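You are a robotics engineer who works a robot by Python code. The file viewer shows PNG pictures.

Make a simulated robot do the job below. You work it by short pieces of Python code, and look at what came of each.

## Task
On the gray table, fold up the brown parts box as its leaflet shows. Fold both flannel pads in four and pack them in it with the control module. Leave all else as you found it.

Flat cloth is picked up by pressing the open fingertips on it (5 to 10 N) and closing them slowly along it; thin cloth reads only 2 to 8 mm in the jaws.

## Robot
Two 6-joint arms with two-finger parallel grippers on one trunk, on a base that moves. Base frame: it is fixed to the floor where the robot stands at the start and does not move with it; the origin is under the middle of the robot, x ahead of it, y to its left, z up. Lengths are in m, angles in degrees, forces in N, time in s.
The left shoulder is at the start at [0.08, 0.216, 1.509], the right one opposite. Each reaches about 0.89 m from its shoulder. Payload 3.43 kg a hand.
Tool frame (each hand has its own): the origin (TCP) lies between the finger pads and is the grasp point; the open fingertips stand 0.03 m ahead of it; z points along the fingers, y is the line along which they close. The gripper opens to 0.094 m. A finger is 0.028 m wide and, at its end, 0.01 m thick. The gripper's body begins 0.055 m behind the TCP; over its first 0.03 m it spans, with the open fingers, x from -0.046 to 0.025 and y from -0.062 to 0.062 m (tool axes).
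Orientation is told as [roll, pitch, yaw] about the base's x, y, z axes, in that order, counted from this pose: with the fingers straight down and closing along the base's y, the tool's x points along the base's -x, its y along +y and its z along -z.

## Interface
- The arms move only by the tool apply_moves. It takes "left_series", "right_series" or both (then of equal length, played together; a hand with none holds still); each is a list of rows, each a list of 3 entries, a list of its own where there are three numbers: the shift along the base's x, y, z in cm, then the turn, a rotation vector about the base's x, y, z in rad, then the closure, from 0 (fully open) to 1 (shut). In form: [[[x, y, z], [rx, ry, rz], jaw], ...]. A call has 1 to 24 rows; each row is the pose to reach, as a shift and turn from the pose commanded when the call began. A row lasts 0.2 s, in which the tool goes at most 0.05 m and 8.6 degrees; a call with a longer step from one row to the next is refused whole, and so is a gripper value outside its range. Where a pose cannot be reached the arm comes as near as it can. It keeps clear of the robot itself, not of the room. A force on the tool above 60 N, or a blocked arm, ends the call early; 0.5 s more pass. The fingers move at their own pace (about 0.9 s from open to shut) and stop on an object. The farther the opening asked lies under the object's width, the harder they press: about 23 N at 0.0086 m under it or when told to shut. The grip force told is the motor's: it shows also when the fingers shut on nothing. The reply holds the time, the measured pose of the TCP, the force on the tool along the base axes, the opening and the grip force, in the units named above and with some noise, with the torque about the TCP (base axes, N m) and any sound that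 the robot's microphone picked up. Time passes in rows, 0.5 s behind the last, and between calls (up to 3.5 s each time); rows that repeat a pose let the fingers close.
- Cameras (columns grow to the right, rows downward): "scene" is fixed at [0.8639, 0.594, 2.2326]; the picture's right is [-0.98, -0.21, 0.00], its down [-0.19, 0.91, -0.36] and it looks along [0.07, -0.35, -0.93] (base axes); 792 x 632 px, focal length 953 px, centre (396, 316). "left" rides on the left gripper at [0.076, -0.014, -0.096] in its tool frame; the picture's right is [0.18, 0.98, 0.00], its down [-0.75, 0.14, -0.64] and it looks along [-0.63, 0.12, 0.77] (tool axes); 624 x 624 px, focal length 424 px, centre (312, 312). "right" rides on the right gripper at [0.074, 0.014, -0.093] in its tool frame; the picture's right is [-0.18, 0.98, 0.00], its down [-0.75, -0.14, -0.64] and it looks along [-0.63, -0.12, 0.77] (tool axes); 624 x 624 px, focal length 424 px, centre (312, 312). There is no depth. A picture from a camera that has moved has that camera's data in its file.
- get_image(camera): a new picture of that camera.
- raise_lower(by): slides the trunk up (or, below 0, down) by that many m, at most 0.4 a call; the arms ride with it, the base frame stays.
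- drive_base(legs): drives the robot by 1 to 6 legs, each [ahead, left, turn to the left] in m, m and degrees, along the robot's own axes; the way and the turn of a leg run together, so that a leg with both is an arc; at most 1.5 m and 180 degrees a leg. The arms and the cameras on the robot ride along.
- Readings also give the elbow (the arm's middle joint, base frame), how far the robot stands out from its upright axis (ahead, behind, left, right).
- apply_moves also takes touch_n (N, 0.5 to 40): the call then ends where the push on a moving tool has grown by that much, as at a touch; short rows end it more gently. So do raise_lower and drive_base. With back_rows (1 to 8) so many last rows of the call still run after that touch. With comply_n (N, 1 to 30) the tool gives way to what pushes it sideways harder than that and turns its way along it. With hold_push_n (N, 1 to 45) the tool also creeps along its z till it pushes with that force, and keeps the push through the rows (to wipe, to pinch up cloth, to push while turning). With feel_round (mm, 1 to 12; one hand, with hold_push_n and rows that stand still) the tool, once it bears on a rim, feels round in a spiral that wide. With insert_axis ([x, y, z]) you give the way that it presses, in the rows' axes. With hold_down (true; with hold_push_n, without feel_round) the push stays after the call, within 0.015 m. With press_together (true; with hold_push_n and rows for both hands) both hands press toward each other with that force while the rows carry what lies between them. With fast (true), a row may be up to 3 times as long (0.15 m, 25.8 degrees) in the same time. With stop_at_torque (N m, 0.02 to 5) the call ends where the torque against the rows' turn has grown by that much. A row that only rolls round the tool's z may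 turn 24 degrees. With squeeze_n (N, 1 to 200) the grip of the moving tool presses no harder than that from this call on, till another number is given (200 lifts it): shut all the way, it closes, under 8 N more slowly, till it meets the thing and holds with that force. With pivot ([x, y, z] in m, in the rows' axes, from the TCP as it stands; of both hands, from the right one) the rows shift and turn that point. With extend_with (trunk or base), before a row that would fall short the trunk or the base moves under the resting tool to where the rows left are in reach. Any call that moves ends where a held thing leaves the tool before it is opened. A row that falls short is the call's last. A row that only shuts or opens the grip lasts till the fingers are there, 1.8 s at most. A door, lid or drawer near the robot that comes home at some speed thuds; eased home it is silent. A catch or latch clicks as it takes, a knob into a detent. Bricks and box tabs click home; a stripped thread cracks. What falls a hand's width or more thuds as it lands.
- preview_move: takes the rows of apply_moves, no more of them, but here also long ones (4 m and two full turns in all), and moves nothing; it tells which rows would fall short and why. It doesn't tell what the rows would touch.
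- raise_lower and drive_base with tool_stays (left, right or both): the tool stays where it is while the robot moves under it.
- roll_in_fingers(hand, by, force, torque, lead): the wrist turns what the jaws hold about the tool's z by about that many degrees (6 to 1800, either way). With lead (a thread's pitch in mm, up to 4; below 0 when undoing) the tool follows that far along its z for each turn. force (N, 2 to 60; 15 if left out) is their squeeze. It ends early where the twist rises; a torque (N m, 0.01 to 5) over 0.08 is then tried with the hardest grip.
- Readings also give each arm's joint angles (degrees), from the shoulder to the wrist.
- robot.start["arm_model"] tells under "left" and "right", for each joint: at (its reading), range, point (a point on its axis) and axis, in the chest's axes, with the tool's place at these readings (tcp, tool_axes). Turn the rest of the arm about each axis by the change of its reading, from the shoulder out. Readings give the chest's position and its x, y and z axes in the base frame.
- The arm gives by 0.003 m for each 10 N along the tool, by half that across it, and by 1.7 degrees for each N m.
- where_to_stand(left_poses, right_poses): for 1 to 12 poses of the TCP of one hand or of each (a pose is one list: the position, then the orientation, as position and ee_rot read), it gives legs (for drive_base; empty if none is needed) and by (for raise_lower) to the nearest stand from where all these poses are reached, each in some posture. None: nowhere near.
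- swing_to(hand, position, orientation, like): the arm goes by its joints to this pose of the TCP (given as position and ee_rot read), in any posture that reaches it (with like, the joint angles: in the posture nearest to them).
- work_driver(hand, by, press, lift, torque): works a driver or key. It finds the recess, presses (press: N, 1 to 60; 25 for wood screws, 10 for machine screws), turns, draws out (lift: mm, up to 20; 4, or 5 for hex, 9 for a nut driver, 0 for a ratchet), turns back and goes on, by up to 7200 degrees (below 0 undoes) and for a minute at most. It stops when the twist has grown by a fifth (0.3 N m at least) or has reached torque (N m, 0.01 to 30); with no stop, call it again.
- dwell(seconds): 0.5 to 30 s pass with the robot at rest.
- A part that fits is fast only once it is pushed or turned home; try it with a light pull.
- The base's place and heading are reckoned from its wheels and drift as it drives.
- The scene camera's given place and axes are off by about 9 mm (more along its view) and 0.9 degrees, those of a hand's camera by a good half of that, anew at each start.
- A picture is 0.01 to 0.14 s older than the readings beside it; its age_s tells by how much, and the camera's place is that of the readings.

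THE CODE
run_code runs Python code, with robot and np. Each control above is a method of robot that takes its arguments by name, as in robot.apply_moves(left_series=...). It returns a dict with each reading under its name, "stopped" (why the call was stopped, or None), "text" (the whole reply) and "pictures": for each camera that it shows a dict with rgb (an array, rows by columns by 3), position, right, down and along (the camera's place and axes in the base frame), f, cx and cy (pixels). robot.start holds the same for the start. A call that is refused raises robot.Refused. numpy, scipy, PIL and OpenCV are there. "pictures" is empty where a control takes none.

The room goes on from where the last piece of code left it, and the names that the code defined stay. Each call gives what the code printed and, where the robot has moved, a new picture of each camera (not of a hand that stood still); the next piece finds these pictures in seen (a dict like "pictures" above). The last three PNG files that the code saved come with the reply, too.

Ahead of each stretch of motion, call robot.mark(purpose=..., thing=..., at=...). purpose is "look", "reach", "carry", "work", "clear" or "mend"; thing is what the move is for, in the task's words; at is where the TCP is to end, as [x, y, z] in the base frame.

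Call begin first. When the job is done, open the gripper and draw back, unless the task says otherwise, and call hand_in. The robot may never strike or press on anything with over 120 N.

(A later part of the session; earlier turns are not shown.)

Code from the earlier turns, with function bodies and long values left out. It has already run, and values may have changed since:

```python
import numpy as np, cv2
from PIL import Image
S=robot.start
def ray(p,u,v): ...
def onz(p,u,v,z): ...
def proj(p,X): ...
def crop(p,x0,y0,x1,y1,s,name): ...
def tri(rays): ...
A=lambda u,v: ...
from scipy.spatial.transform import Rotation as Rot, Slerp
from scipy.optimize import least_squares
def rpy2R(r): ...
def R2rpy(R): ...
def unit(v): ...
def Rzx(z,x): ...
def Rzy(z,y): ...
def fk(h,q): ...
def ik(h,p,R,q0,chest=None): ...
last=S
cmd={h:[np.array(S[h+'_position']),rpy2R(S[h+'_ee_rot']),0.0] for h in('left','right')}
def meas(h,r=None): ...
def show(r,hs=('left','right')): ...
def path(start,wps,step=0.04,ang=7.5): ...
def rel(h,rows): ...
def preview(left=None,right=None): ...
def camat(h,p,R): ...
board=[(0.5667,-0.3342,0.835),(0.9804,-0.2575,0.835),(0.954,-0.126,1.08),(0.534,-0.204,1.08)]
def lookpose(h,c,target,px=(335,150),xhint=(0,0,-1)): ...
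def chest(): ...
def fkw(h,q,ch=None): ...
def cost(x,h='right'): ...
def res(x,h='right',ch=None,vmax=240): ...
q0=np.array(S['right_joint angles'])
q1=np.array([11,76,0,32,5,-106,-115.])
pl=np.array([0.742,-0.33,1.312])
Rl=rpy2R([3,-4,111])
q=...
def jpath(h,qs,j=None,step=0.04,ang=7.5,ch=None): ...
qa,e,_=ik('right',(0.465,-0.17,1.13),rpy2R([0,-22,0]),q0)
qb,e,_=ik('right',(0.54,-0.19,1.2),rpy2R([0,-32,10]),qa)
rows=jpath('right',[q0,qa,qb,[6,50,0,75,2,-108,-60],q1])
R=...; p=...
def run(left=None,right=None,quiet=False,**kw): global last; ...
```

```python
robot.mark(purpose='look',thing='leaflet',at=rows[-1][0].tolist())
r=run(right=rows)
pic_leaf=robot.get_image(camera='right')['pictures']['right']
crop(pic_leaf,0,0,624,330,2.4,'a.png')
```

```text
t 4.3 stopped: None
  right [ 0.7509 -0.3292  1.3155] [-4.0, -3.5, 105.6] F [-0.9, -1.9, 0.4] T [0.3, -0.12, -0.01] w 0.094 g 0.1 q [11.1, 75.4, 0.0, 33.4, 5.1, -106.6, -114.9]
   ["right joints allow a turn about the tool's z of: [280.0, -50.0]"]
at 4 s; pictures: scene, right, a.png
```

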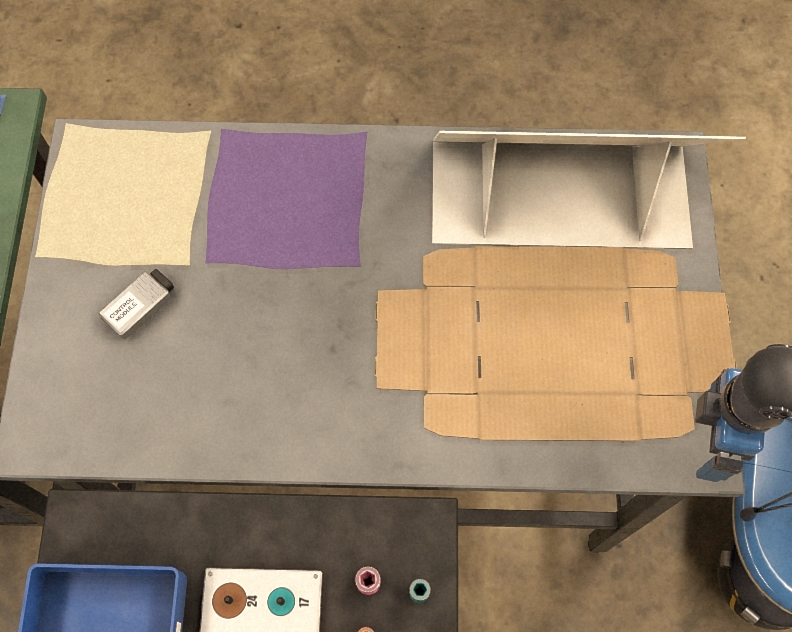

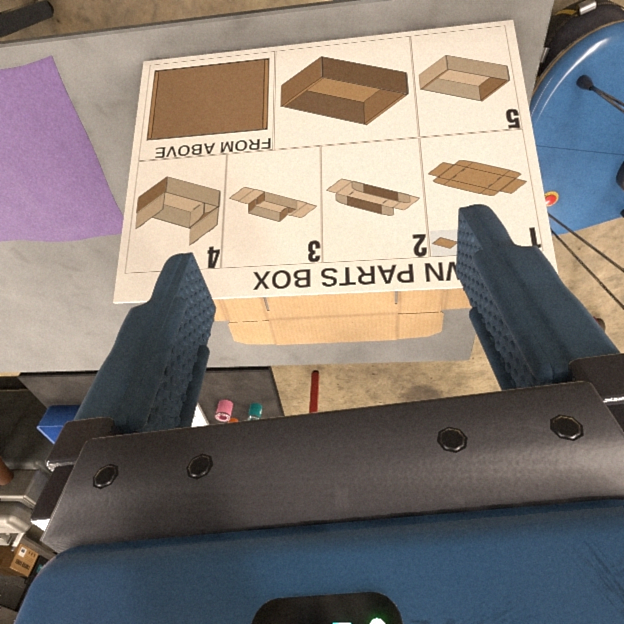

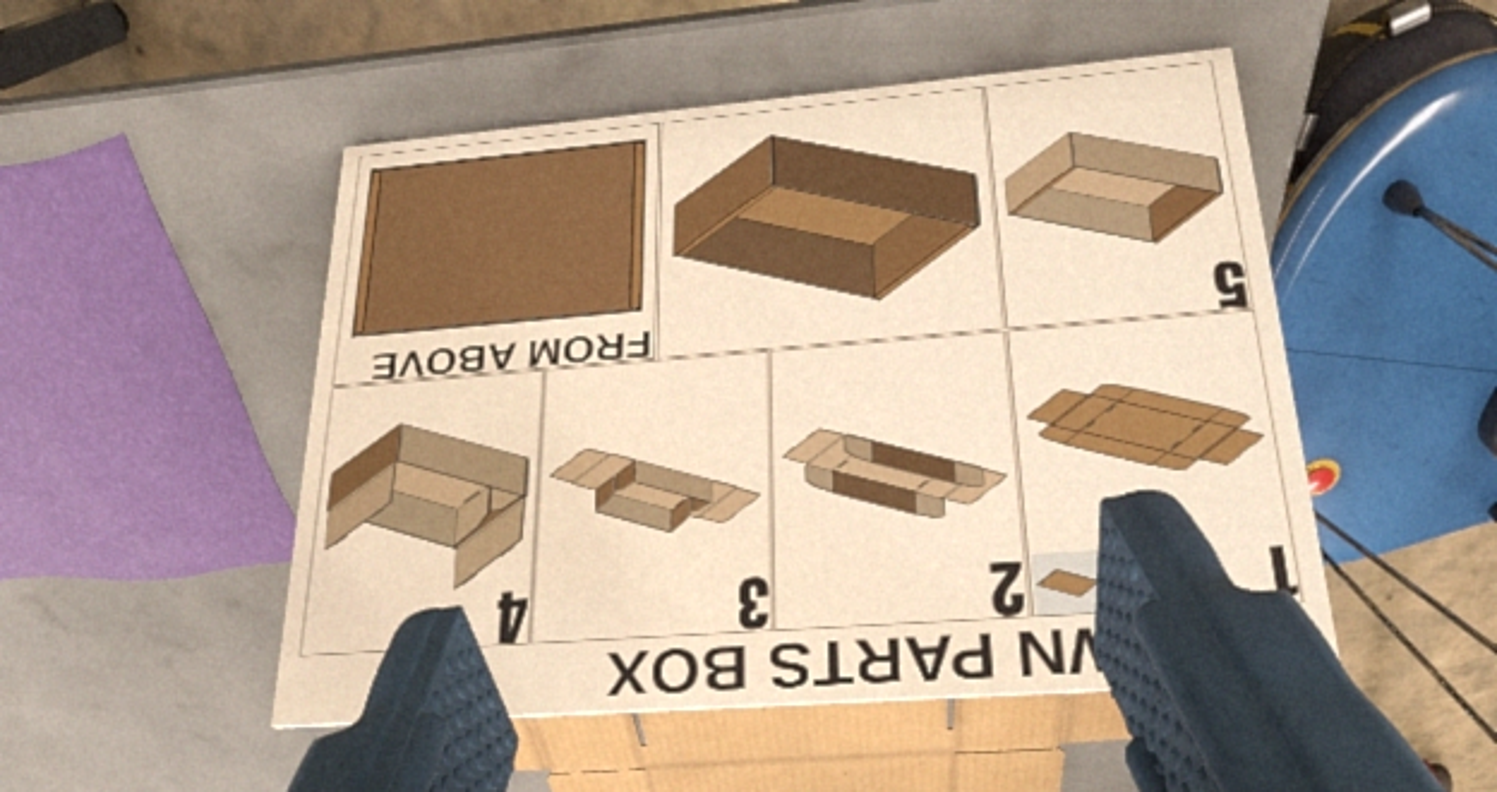

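```python
ims=[robot.get_image(camera='right')['pictures']['right']['rgb'].astype(float) for _ in range(4)]
av=np.mean(ims,0).astype(np.uint8)
src=np.float32([(562,290),(114,302),(144,61),(513,20)]);dst=np.float32([(0,0),(1680,0),(1680,1150),(0,1150)])
cv2.imwrite('a.png',cv2.warpPerspective(av,cv2.getPerspectiveTransform(src,dst),(1680,1150),flags=cv2.INTER_CUBIC)[:,:,::-1])
crop(dict(rgb=av),190,280,500,380,4,'b.png')
```

```text
at 4 s; pictures: a.png, b.png
```

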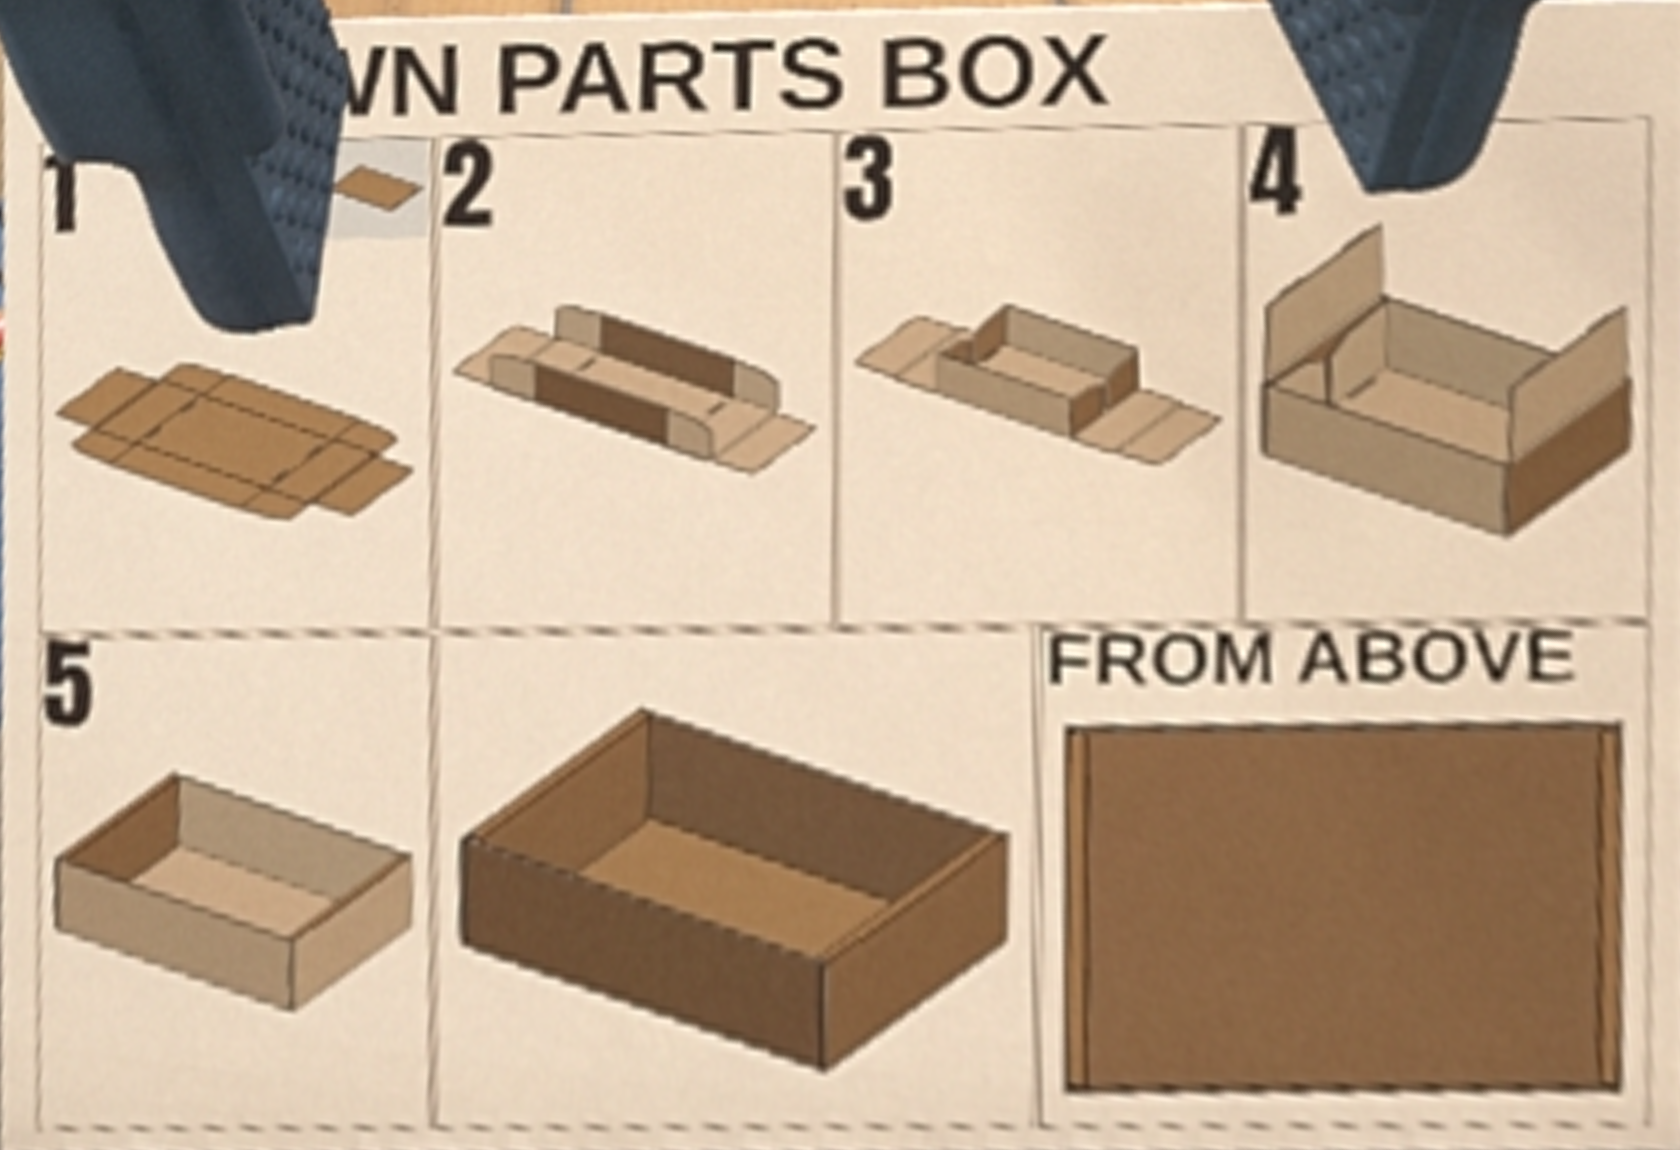

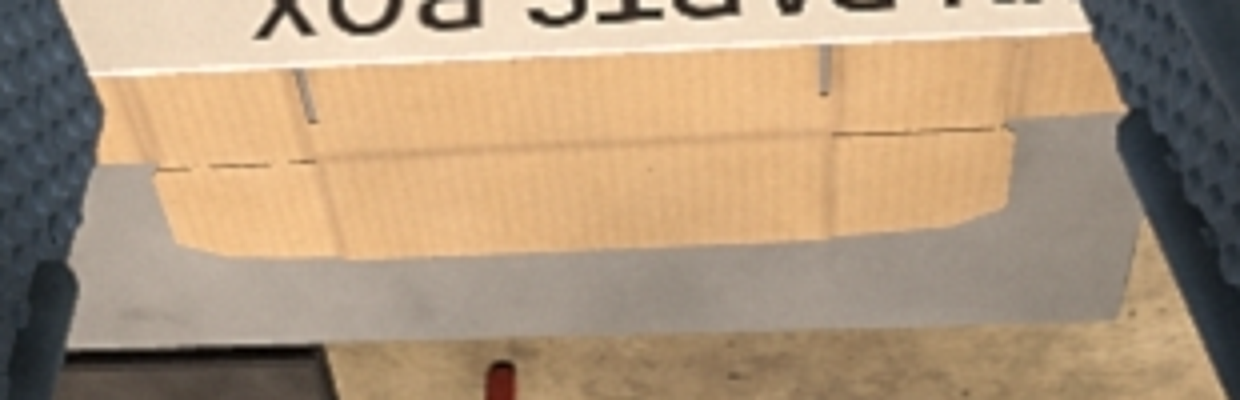

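```python
from PIL import ImageDraw
def grab(cam,n=4):
    ps=[robot.get_image(camera=cam)['pictures'][cam] for _ in range(n)]
    p=dict(ps[-1]);p['rgb']=np.mean([q['rgb'].astype(float) for q in ps],0).round().astype(np.uint8);return p
def zoom(p,x0,y0,x1,y1,s,name,tick=20,pts=None,lines=None,gamma=1):
    rgb=p['rgb']
    if gamma!=1: rgb=(255*(rgb/255.)**gamma).astype(np.uint8)
    im=Image.fromarray(rgb).crop((x0,y0,x1,y1)).resize((int((x1-x0)*s),int((y1-y0)*s)),Image.BICUBIC)
    d=ImageDraw.Draw(im)
    for x in range((x0//tick+1)*tick,x1,tick): d.line([((x-x0)*s,0),((x-x0)*s,8)],fill='red');d.text(((x-x0)*s+2,8),str(x),fill='red')
    for y in range((y0//tick+1)*tick,y1,tick): d.line([(0,(y-y0)*s),(8,(y-y0)*s)],fill='red');d.text((10,(y-y0)*s-5),str(y),fill='red')
    for X in (pts if pts is not None else []):
        u,v=proj(p,X);u=(u-x0)*s;v=(v-y0)*s;d.ellipse([u-3,v-3,u+3,v+3],outline='lime')
    for Ls in (lines or []):
        d.line([tuple((proj(p,X)-[x0,y0])*s) for X in Ls],fill='cyan')
    im.save(name)
sc0=grab('scene',8);L0=grab('left',6);R1=grab('right',4);R0p=S['pictures']['right']
zoom(sc0,370,240,570,450,6,'a.png');zoom(sc0,560,240,760,450,6,'b.png');zoom(L0,60,0,290,220,5.5,'c.png')
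```

```text
at 4 s; pictures: a.png, b.png, c.png
```

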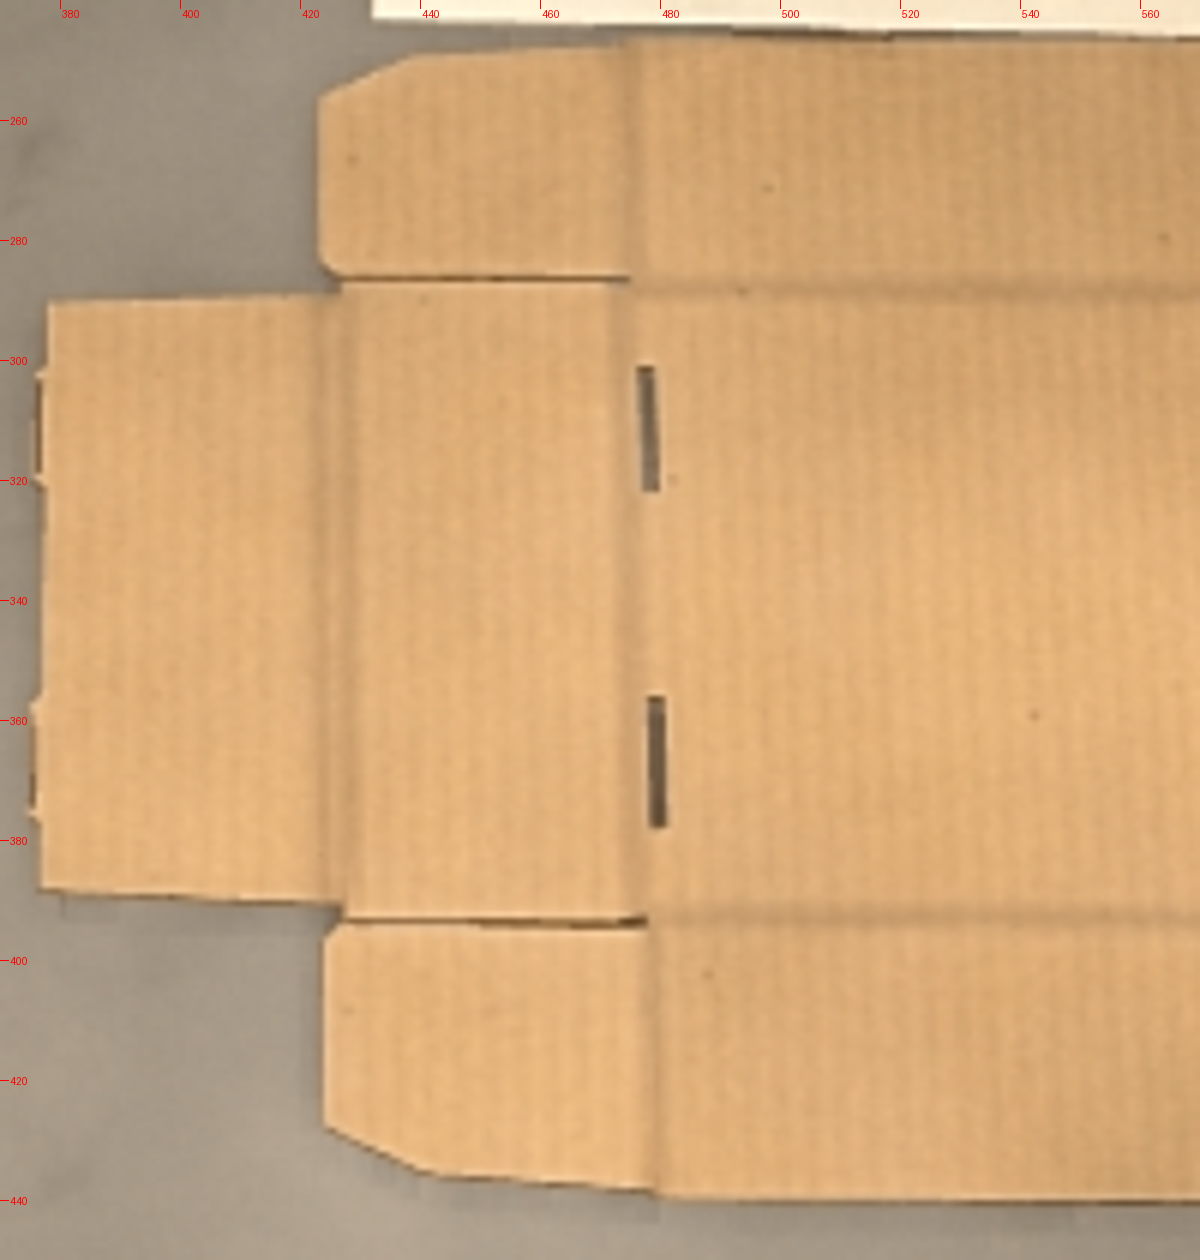

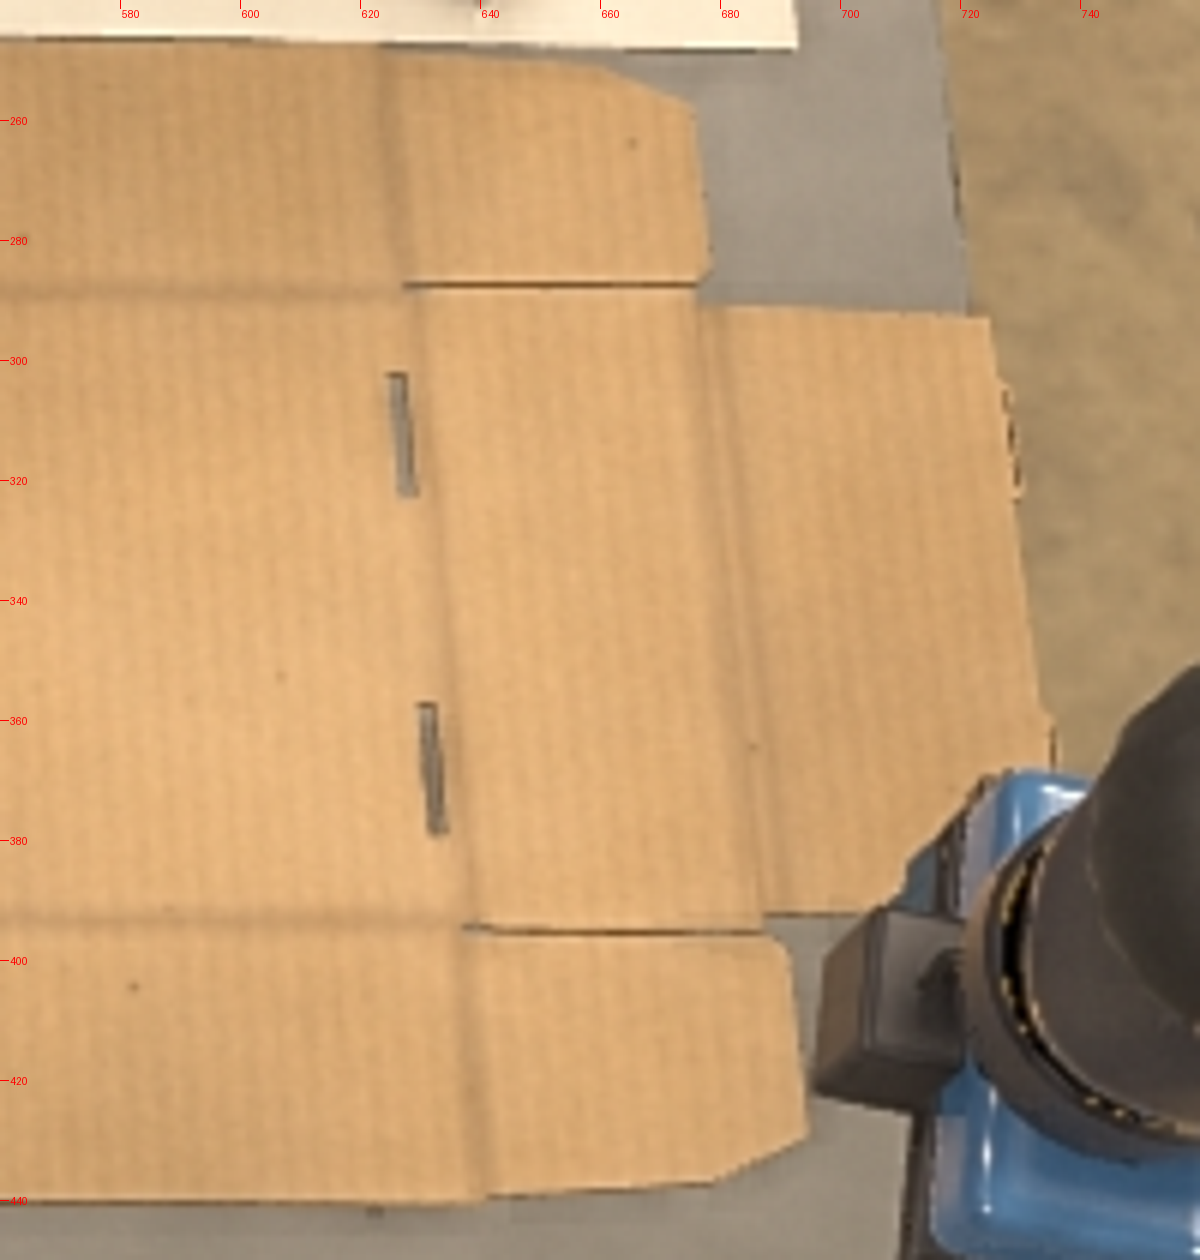

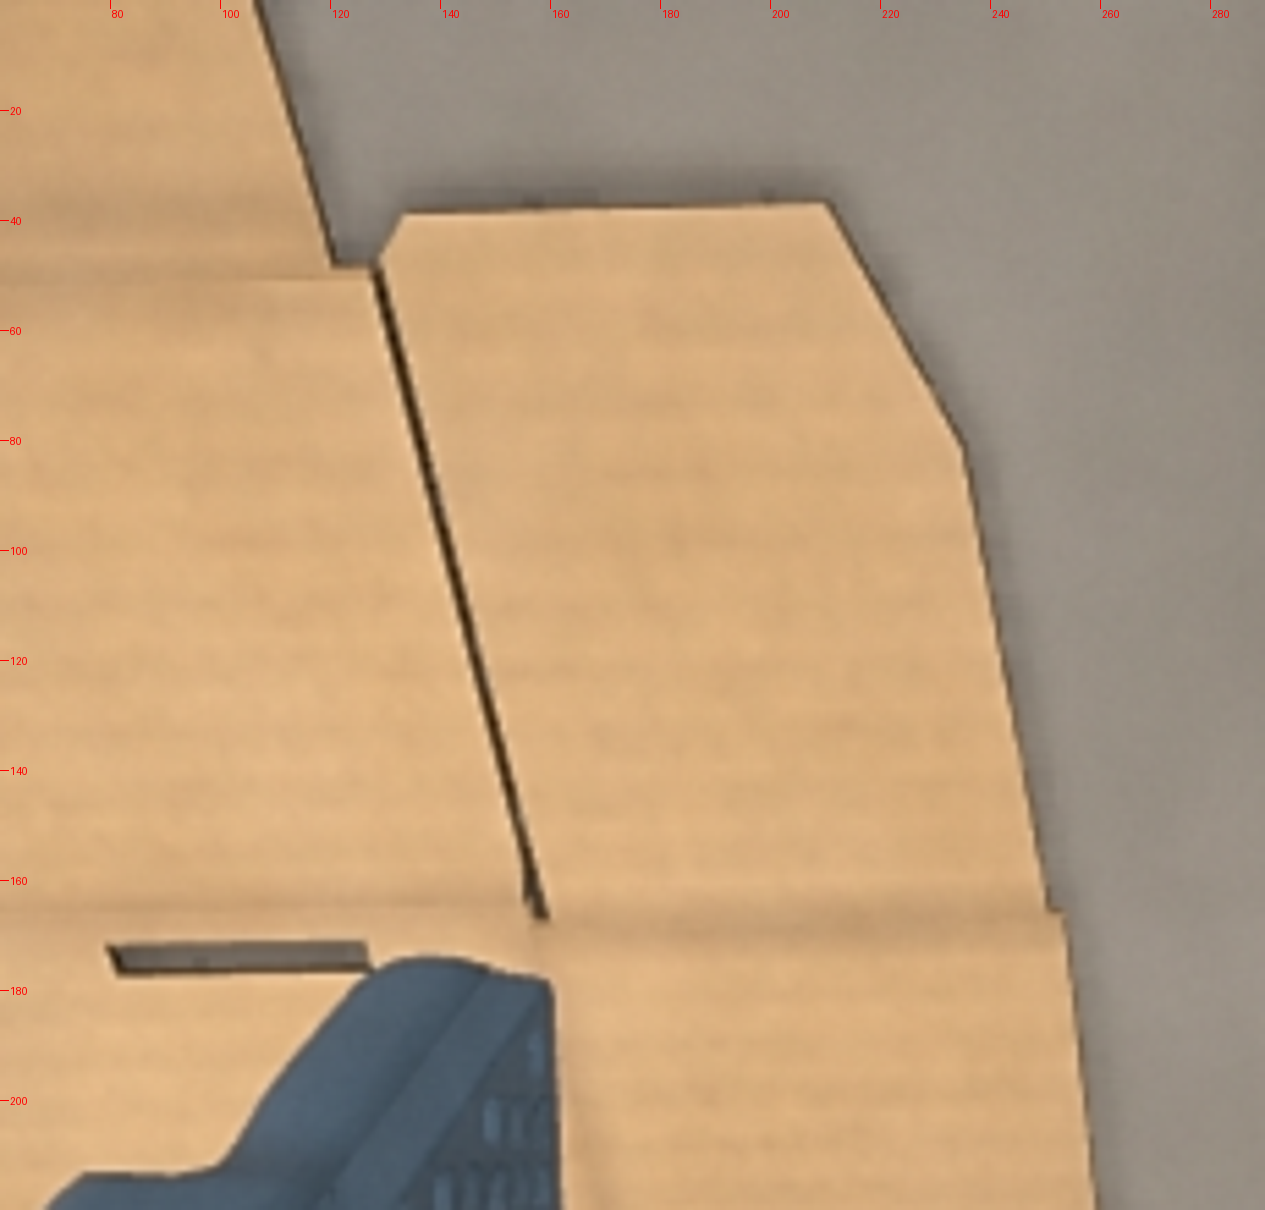

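```python
zoom(R0p,340,50,624,330,4.5,'a.png');zoom(R1,200,280,490,380,5,'b.png');zoom(R1,0,0,624,420,2.2,'c.png',tick=50)
```

```text
at 4 s; pictures: a.png, b.png, c.png
```

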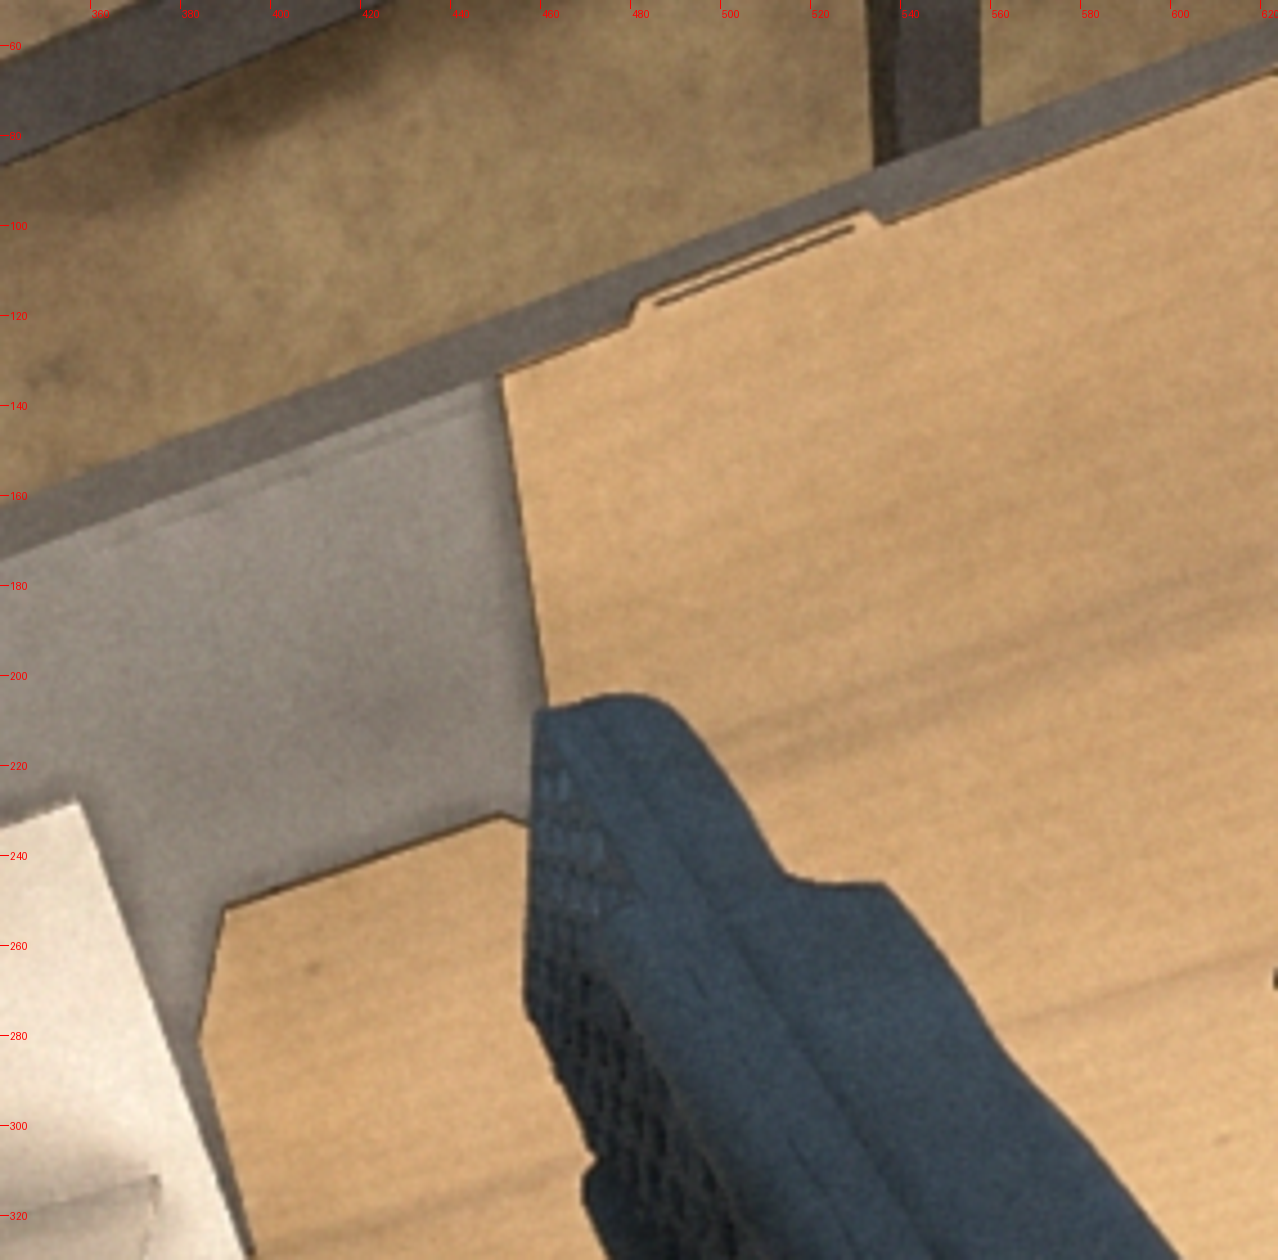

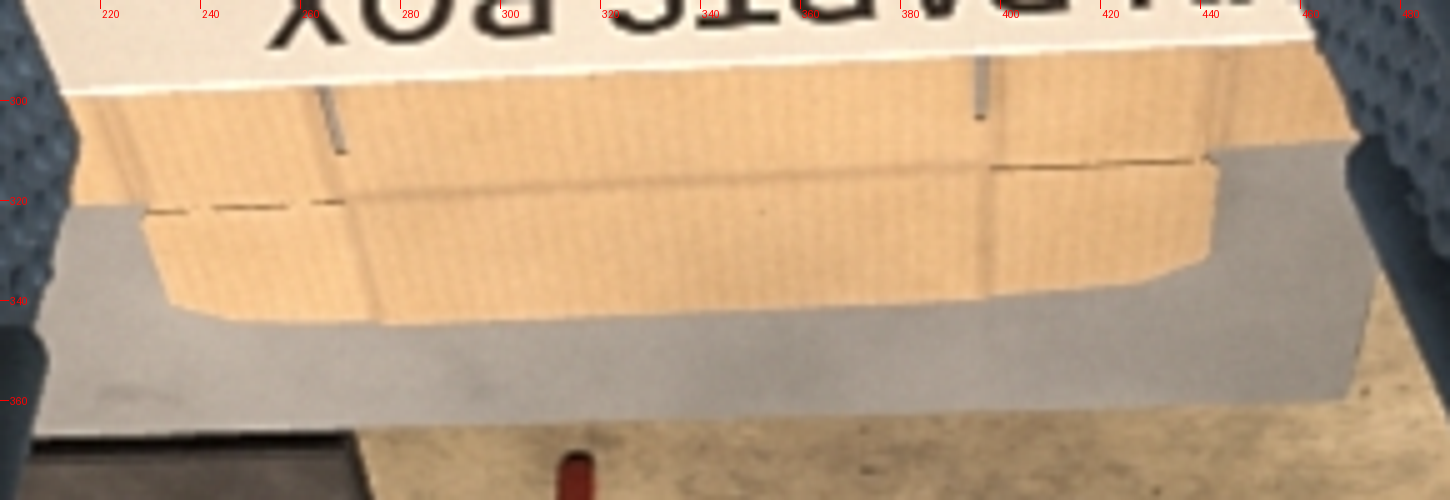

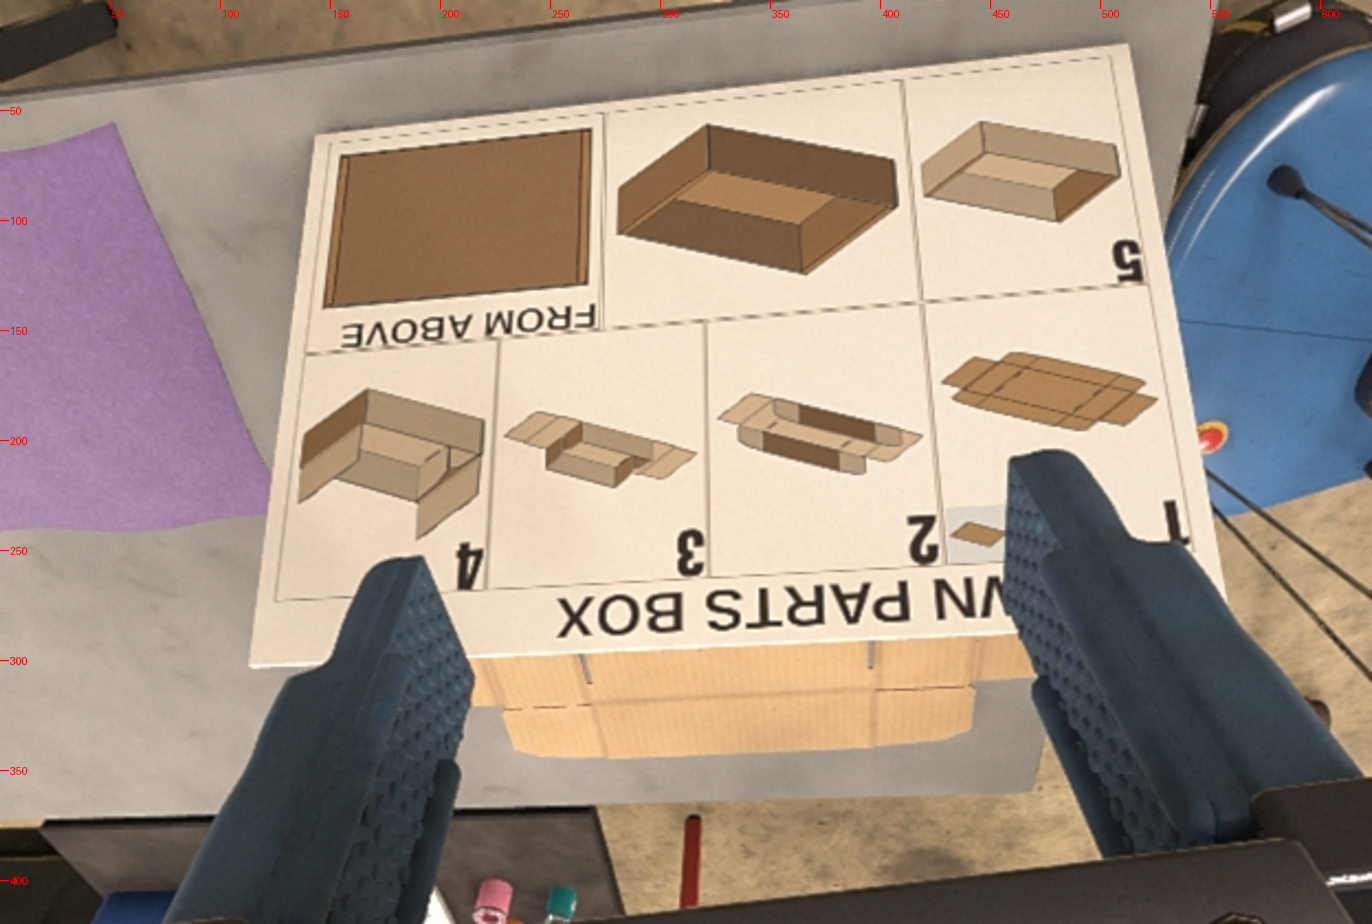

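```python
def Rz(d): return Rot.from_euler('z',d,degrees=True).as_matrix()
def corr(p,c):
    "c: 3 shift, 3 turn in the camera's own axes"
    M=np.array([p['right'],p['down'],p['along']]).T
    U,_,Vt=np.linalg.svd(M);M=U@Vt
    q=dict(p);q['position']=np.array(p['position'])+M@c[:3];M2=M@Rot.from_rotvec(c[3:]).as_matrix()
    q['right'],q['down'],q['along']=M2.T;return q
G0=dict(x=0.727,y=0.052,z=0.837,yaw=11.4,La=0.123,Wb=0.087,H=0.072,Lw=0.121,E=0.078,e1=0.055,eh1=0.068,eh2=0.057,eb=0.006,ec=0.073,Ho=0.073,Wo=0.087,Wi=0.083,Wt=0.081,Hi=0.078,sa=0.117,sb=0.046,
 wL=0,wR=0,eLF=0,eLN=0,eRF=0,eRN=0,oF=0,oN=0,iF=0,iN=0,St=0.008)
def boxpt(g,name,e,s):
    "e=+1 far,-1 near; s=+1 left,-1 right"
    S_='L' if s>0 else 'R';E_='F' if e>0 else 'N'
    def wall(a,h,ear=0):
        w=np.radians(g['w'+S_]);t=np.radians(g['e'+S_+E_])
        n=ear*np.sin(t);a=a+ear*np.cos(t)
        return np.array([e*a,s*(g['Wb']+h*np.cos(w)-n*np.sin(w)),h*np.sin(w)+n*np.cos(w)])
    def end(l1,l2,b):
        o=np.radians(g['o'+E_]);i=np.radians(g['i'+E_]);st=min(l2,g['St']);l2=l2-st
        return np.array([e*(g['La']+l1*np.cos(o)+st*np.cos(o+i/2)+l2*np.cos(o+i)),s*b,l1*np.sin(o)+st*np.sin(o+i/2)+l2*np.sin(o+i)])
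    P={'wc':lambda:wall(g['Lw'],g['H']),'t1':lambda:wall(g['Lw'],g['eh1'],g['e1']),'et':lambda:wall(g['Lw'],g['eh2'],g['E']),
       'eb':lambda:wall(g['Lw'],g['eb'],g['E']),'ec':lambda:wall(g['Lw'],0.0015,g['ec']),'cut':lambda:np.array([e*g['Lw'],s*g['Wb'],0]),
       'slot':lambda:np.array([e*g['sa'],s*g['sb'],0]),'oc':lambda:end(g['Ho'],0,g['Wo']),'ib':lambda:end(g['Ho'],0,g['Wi']),'is':lambda:end(g['Ho'],g['St'],g['Wi']),'it':lambda:end(g['Ho'],g['Hi'],g['Wt'])}[name]()
    return Rz(g['yaw'])@P+[g['x'],g['y'],g['z']]
sa_=lambda x,y:(370+x/6,240+y/6);sb_=lambda x,y:(560+x/6,240+y/6);lc_=lambda x,y:(60+x/5.5,y/5.5);ra_=lambda x,y:(340+x/4.5,50+y/4.5);rb_=lambda x,y:(200+x/5,280+y/5);rc_=lambda x,y:(x/2.2,y/2.2)
obs=[]
for n,e,s,uv in [('wc',1,-1,(622,41)),('t1',1,-1,(412,57)),('et',1,-1,(319,98)),('eb',1,-1,(319,260)),('ec',1,-1,(341,277)),('oc',1,-1,(342,283)),('ib',1,-1,(342,293)),('it',1,-1,(48,301)),('it',1,1,(41,887)),('ib',1,1,(342,903)),('oc',1,1,(342,917)),('ec',1,1,(341,923)),('eb',1,1,(324,940)),('et',1,1,(325,1127)),('t1',1,1,(430,1173)),('wc',1,1,(660,1197)),('slot',1,-1,(648,428)),('slot',1,1,(657,761)),('cut',1,-1,(630,279)),('cut',1,1,(647,921))]: obs.append((sc0,'scene',(n,e,s),sa_(*uv)))
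for n,e,s,uv in [('wc',-1,-1,(380,46)),('t1',-1,-1,(603,68)),('et',-1,-1,(694,104)),('eb',-1,-1,(712,268)),('ec',-1,-1,(697,284)),('cut',-1,-1,(405,286)),('cut',-1,1,(465,928)),('slot',-1,-1,(402,435)),('slot',-1,1,(433,768)),('oc',-1,-1,(697,290)),('ib',-1,-1,(700,305)),('it',-1,-1,(990,317)),('ib',-1,1,(765,913)),('oc',-1,1,(762,930)),('ec',-1,1,(770,936)),('eb',-1,1,(790,953)),('et',-1,1,(808,1135)),('t1',-1,1,(715,1182)),('wc',-1,1,(487,1202))]: obs.append((sc0,'scene',(n,e,s),sb_(*uv)))
for n,uv in [('ib',(334,268)),('oc',(372,268)),('ec',(382,257)),('eb',(404,214)),('et',(826,204)),('t1',(962,443)),('wc',(1061,913)),('cut',(542,919)),('slot',(241,958))]: obs.append((L0,'left',(n,-1,1),lc_(*uv)))
for n,uv in [('it',(503,376)),('eb',(501,816)),('et',(226,910)),('t1',(199,1046))]: obs.append((R0p,'right',(n,-1,-1),ra_(*uv)))
for n,e,uv in [('cut',1,(344,202)),('cut',-1,(990,167)),('wc',1,(385,324)),('wc',-1,(985,299)),('t1',1,(228,320)),('et',1,(171,303)),('eb',1,(144,221)),('t1',-1,(1142,283)),('et',-1,(1209,257)),('eb',-1,(1218,165))]: obs.append((R1,'right',(n,e,1),rb_(*uv)))
free={'tc1':[0.536,-0.37,0.835],'st2':[0.532,-0.15,0.84],'top1':[0.954,-0.126,1.08],'pc':[1.094,-0.252,0.836],'blk':[0.83,0.33,0.8]}
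obs+=[(sc0,'scene','tc1',(703.3,132)),(R0p,'right','tc1',(84,271)),(sc0,'scene','st2',sb_(797,47)),(R0p,'right','st2',ra_(77,801)),(sc0,'scene','top1',A(240,63)),(R1,'right','top1',rc_(250,665)),(sc0,'scene','pc',(367.3,132)),(R1,'right','pc',rc_(115,123)),(sc0,'scene','blk',(457,498)),(R1,'right','blk',rb_(353,432))]
gk=list(G0);fk_=list(free)
def unpack(x):
    g=dict(zip(gk,x[:len(gk)]));i=len(gk);cc={c:x[i+6*k:i+6*k+6] for k,c in enumerate(('scene','left','right'))};i+=18
    return g,cc,{k:x[i+3*j:i+3*j+3] for j,k in enumerate(fk_)}
def resid(x):
    g,cc,fp=unpack(x);r=[]
    for p,c,n,uv in obs:
        X=fp[n] if isinstance(n,str) else boxpt(g,*n)
        r+=list((proj(corr(p,cc[c]),X)-uv)/(0.8 if isinstance(n,str) else 0.4))
    for c,k in(('scene',1),('left',.55),('right',.55)): r+=list(cc[c][:3]/(0.006*k))+list(cc[c][3:]/(np.radians(0.55)*k))
    r+=[g[k]/10 for k in gk if k[0] in 'weoi' and k[1] in 'LRFN']+[(g['St']-0.008)/1e-4,(fp['tc1'][2]-g['z']+0.002)/0.001,(fp['pc'][2]-g['z'])/0.002]
    return np.array(r)
x0=np.r_[[G0[k] for k in gk],np.zeros(18),np.ravel([free[k] for k in fk_])]
s=least_squares(resid,x0,x_scale='jac');g,CC,fp=unpack(s.x)
sd=np.sqrt(np.diag(np.linalg.inv(s.jac.T@s.jac)))
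print('rms',np.sqrt(np.mean(s.fun**2)))
print({k:(round(g[k],4),round(sd[i],4)) for i,k in enumerate(gk)});print(CC,fp)
print([(obs[i//2][1:3],round(v,1)) for i,v in enumerate(s.fun[:2*len(obs)]) if abs(v)>2])
```

```text
rms 0.8909623240485027
{'x': (np.float64(0.7241), np.float64(0.0011)), 'y': (np.float64(0.0435), np.float64(0.0011)), 'z': (np.float64(0.8479), np.float64(0.0029)), 'yaw': (np.float64(11.8322), np.float64(0.1949)), 'La': (np.float64(0.1041), np.float64(5.74)), 'Wb': (np.float64(0.0874), np.float64(0.0004)), 'H': (np.float64(0.0703), np.float64(0.0004)), 'Lw': (np.float64(0.1196), np.float64(0.0004)), 'E': (np.float64(0.0813), np.float64(0.0003)), 'e1': (np.float64(0.0568), np.float64(0.0003)), 'eh1': (np.float64(0.0647), np.float64(0.0003)), 'eh2': (np.float64(0.0528), np.float64(0.0003)), 'eb': (np.float64(0.0055), np.float64(0.0002)), 'ec': (np.float64(0.077), np.float64(0.0004)), 'Ho': (np.float64(0.0917), np.float64(5.74)), 'Wo': (np.float64(0.0872), np.float64(0.0004)), 'Wi': (np.float64(0.0831), np.float64(0.0004)), 'Wt': (np.float64(0.0798), np.float64(0.0004)), 'Hi': (np.float64(0.0761), np.float64(0.0004)), 'sa': (np.float64(0.1158), np.float64(0.0005)), 'sb': (np.float64(0.0454), np.float64(0.0003)), 'wL': (np.float64(-0.133), np.float64(0.4602)), 'wR': (np.float64(0.7691), np.float64(0.5152)), 'eLF': (np.float64(0.1958), np.float64(0.608)), 'eLN': (np.float64(-0.0305), np.float64(0.4307)), 'eRF': (np.float64(-0.8423), np.float64(0.8738)), 'eRN': (np.float64(0.222), np.float64(0.5997)), 'oF': (np.float64(0.079), np.float64(4.9263)), 'oN': (np.float64(-0.0777), np.float64(4.8629)), 'iF': (np.float64(1.3126), np.float64(5.2961)), 'iN': (np.float64(1.3107), np.float64(5.1724)), 'St': (np.float64(0.008), np.float64(0.0001))}
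{'scene': array([ 0.0048,  0.0028,  0.0094,  0.0095,  0.0019, -0.0037]), 'left': array([-0.0004,  0.0003,  0.0028, -0.0041,  0.0004,  0.0013]), 'right': array([-0.0041, -0.0028, -0.0086,  0.0026, -0.0012,  0.0025])} {'tc1': array([ 0.5316, -0.3798,  0.8446]), 'st2': array([ 0.5308, -0.1575,  0.8482]), 'top1': array([ 0.9466, -0.118 ,  1.1102]), 'pc': array([ 1.0881, -0.2592,  0.8473]), 'blk': array([0.823 , 0.3116, 0.8327])}
[(('scene', ('t1', 1, 1)), np.float64(-2.2)), (('scene', ('t1', -1, -1)), np.float64(-2.1)), (('right', ('t1', -1, -1)), np.float64(-2.4)), (('right', ('wc', 1, 1)), np.float64(-3.1)), (('right', ('t1', 1, 1)), np.float64(4.7)), (('right', ('eb', 1, 1)), np.float64(-2.0))]
at 4 s; pictures: none, as the robot has not moved
```

```python
def C(p,c): return corr(p,CC[c])
def ortho(p,x0,x1,y0,y1,z,res,M=np.eye(3),O=np.zeros(3)):
    xs=np.arange(x0,x1,res);ys=np.arange(y1,y0,-res);X,Y=np.meshgrid(xs,ys)
    P=np.stack([X,Y,0*X],-1)@M.T+O;P[...,2]=z;d=P-p['position'];zz=d@p['along']
    u=p['cx']+p['f']*(d@p['right'])/zz-.5;v=p['cy']+p['f']*(d@p['down'])/zz-.5;u[zz<0]=-10
    return cv2.remap(p['rgb'],u.astype(np.float32),v.astype(np.float32),cv2.INTER_CUBIC)
ims=[ortho(C(p,c),-0.6,1.6,-1.2,1.6,0,0.004) for p,c in((sc0,'scene'),(L0,'left'),(R1,'right'))]
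for im in ims:
    for x in np.arange(-0.5,1.6,0.5): cv2.line(im,(int((x+.6)/.004),0),(int((x+.6)/.004),700),(0,255,255) if abs(x)<1e-6 else (0,120,0),1)
    for y in np.arange(-1,1.6,0.5): cv2.line(im,(0,int((1.6-y)/.004)),(550,int((1.6-y)/.004)),(0,255,255) if abs(y)<1e-6 else (0,120,0),1)
Image.fromarray(np.hstack(ims)).save('a.png')
scc=C(sc0,'scene');ZT=0.846
T0=onz(scc,703.3,132,ZT);T1=onz(scc,56,119,ZT);T3=onz(scc,0,476,ZT);T4=onz(scc,700,491,ZT)
print(T0,T1,T3,T4,np.degrees(np.arctan2(*(T1-T0)[1::-1])),np.degrees(np.arctan2(*(T3-T4)[1::-1])))
TY=11.3;MT=Rz(TY);OT=np.array([T0[0],T0[1],ZT])
W=lambda u,v,z=0:OT+MT@np.array([u,v,z])
Tb=lambda X:MT.T@(np.array(X)-OT)
print(Tb(T1),Tb(T3),Tb(T4),Tb(fp['blk']),Tb(fp['top1']),Tb(fp['st2']),Tb([g['x'],g['y'],g['z']]))
print('leg',Tb(onz(C(R0p,'right'),253,72,0)),Tb(onz(scc,594,552,0)),'red',Tb(onz(C(R1,'right'),315,371,0)),Tb(onz(C(L0,'left'),355,160,0)),'thing',onz(C(R1,'right'),600,325,0))
# fingertip shape
tp,tR=meas('right',S);cr=C(R0p,'right')
for uv,y in(((459,208),.047),((457,273),.047),((192,253),-.047),((215,309),-.047)):
    o,d=ray(cr,*uv);o=tR.T@(o-tp);d=tR.T@d;print(o+d*(0.03-o[2])/d[2],o+d*(y-o[1])/d[1])
```

```text
[ 0.5346 -0.3798  0.846 ] [ 1.608  -0.1724  0.846 ] [1.4809 0.4233 0.846 ] [0.4821 0.2298 0.846 ] 10.936263869037672 10.967620480381932
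[ 1.0933 -0.0069  0.    ] [1.0853 0.6021 0.    ] [0.068 0.608 0.   ] [ 0.4183  0.6215 -0.0133] [0.4553 0.176  0.2642] [0.0399 0.2187 0.0022] [0.2688 0.378  0.0019]
leg [ 0.023  0.039 -0.846] [ 0.054  0.579 -0.846] red [ 0.4805  1.6914 -0.846 ] [ 0.4613  0.6938 -0.846 ] thing [-0.5703  0.8447  0.    ]
[0.0122 0.047  0.03  ] [0.0123 0.047  0.0299]
[-0.0138  0.0472  0.03  ] [-0.0134  0.047   0.0294]
[ 0.0121 -0.0447  0.03  ] [ 0.0092 -0.047   0.0352]
[-0.0138 -0.0451  0.03  ] [-0.0169 -0.047   0.0342]
at 4 s; pictures: a.png
```

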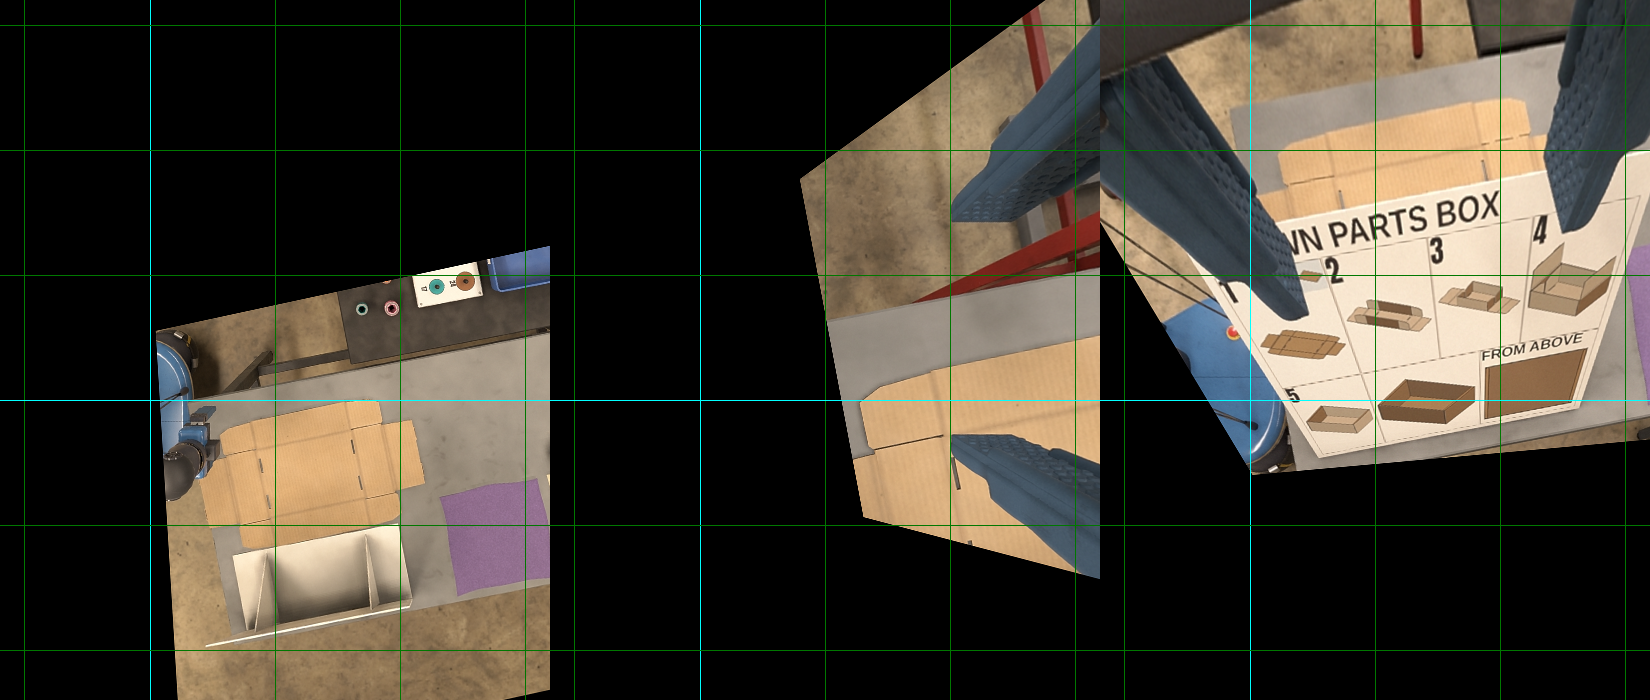

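```python
TY=10.95;MT=Rz(TY)
tp,tR=meas('left',S)
def boxl(x0,x1,y0,y1,z0,z1,p,R):
    c=[p+R@np.array([x,y,z]) for x in(x0,x1) for y in(y0,y1) for z in(z0,z1)]
    return [[c[a],c[b]] for a,b in((0,1),(2,3),(4,5),(6,7),(0,2),(1,3),(4,6),(5,7),(0,4),(1,5),(2,6),(3,7))]
ln=boxl(-.046,.025,-.062,.062,-.085,-.055,tp,tR)+boxl(-.014,.014,.047,.057,-.055,.03,tp,tR)+[[tp,tp-0.205*tR[:,2]]]
zoom(scc,660,320,792,500,6,'a.png',lines=ln,pts=[L0['position']])
zoom(scc,660,320,792,500,6,'b.png')
zoom(dict(scc,rgb=S['pictures']['scene']['rgb']),720,100,792,260,6,'c.png')
```

```text
at 4 s; pictures: a.png, b.png, c.png
```

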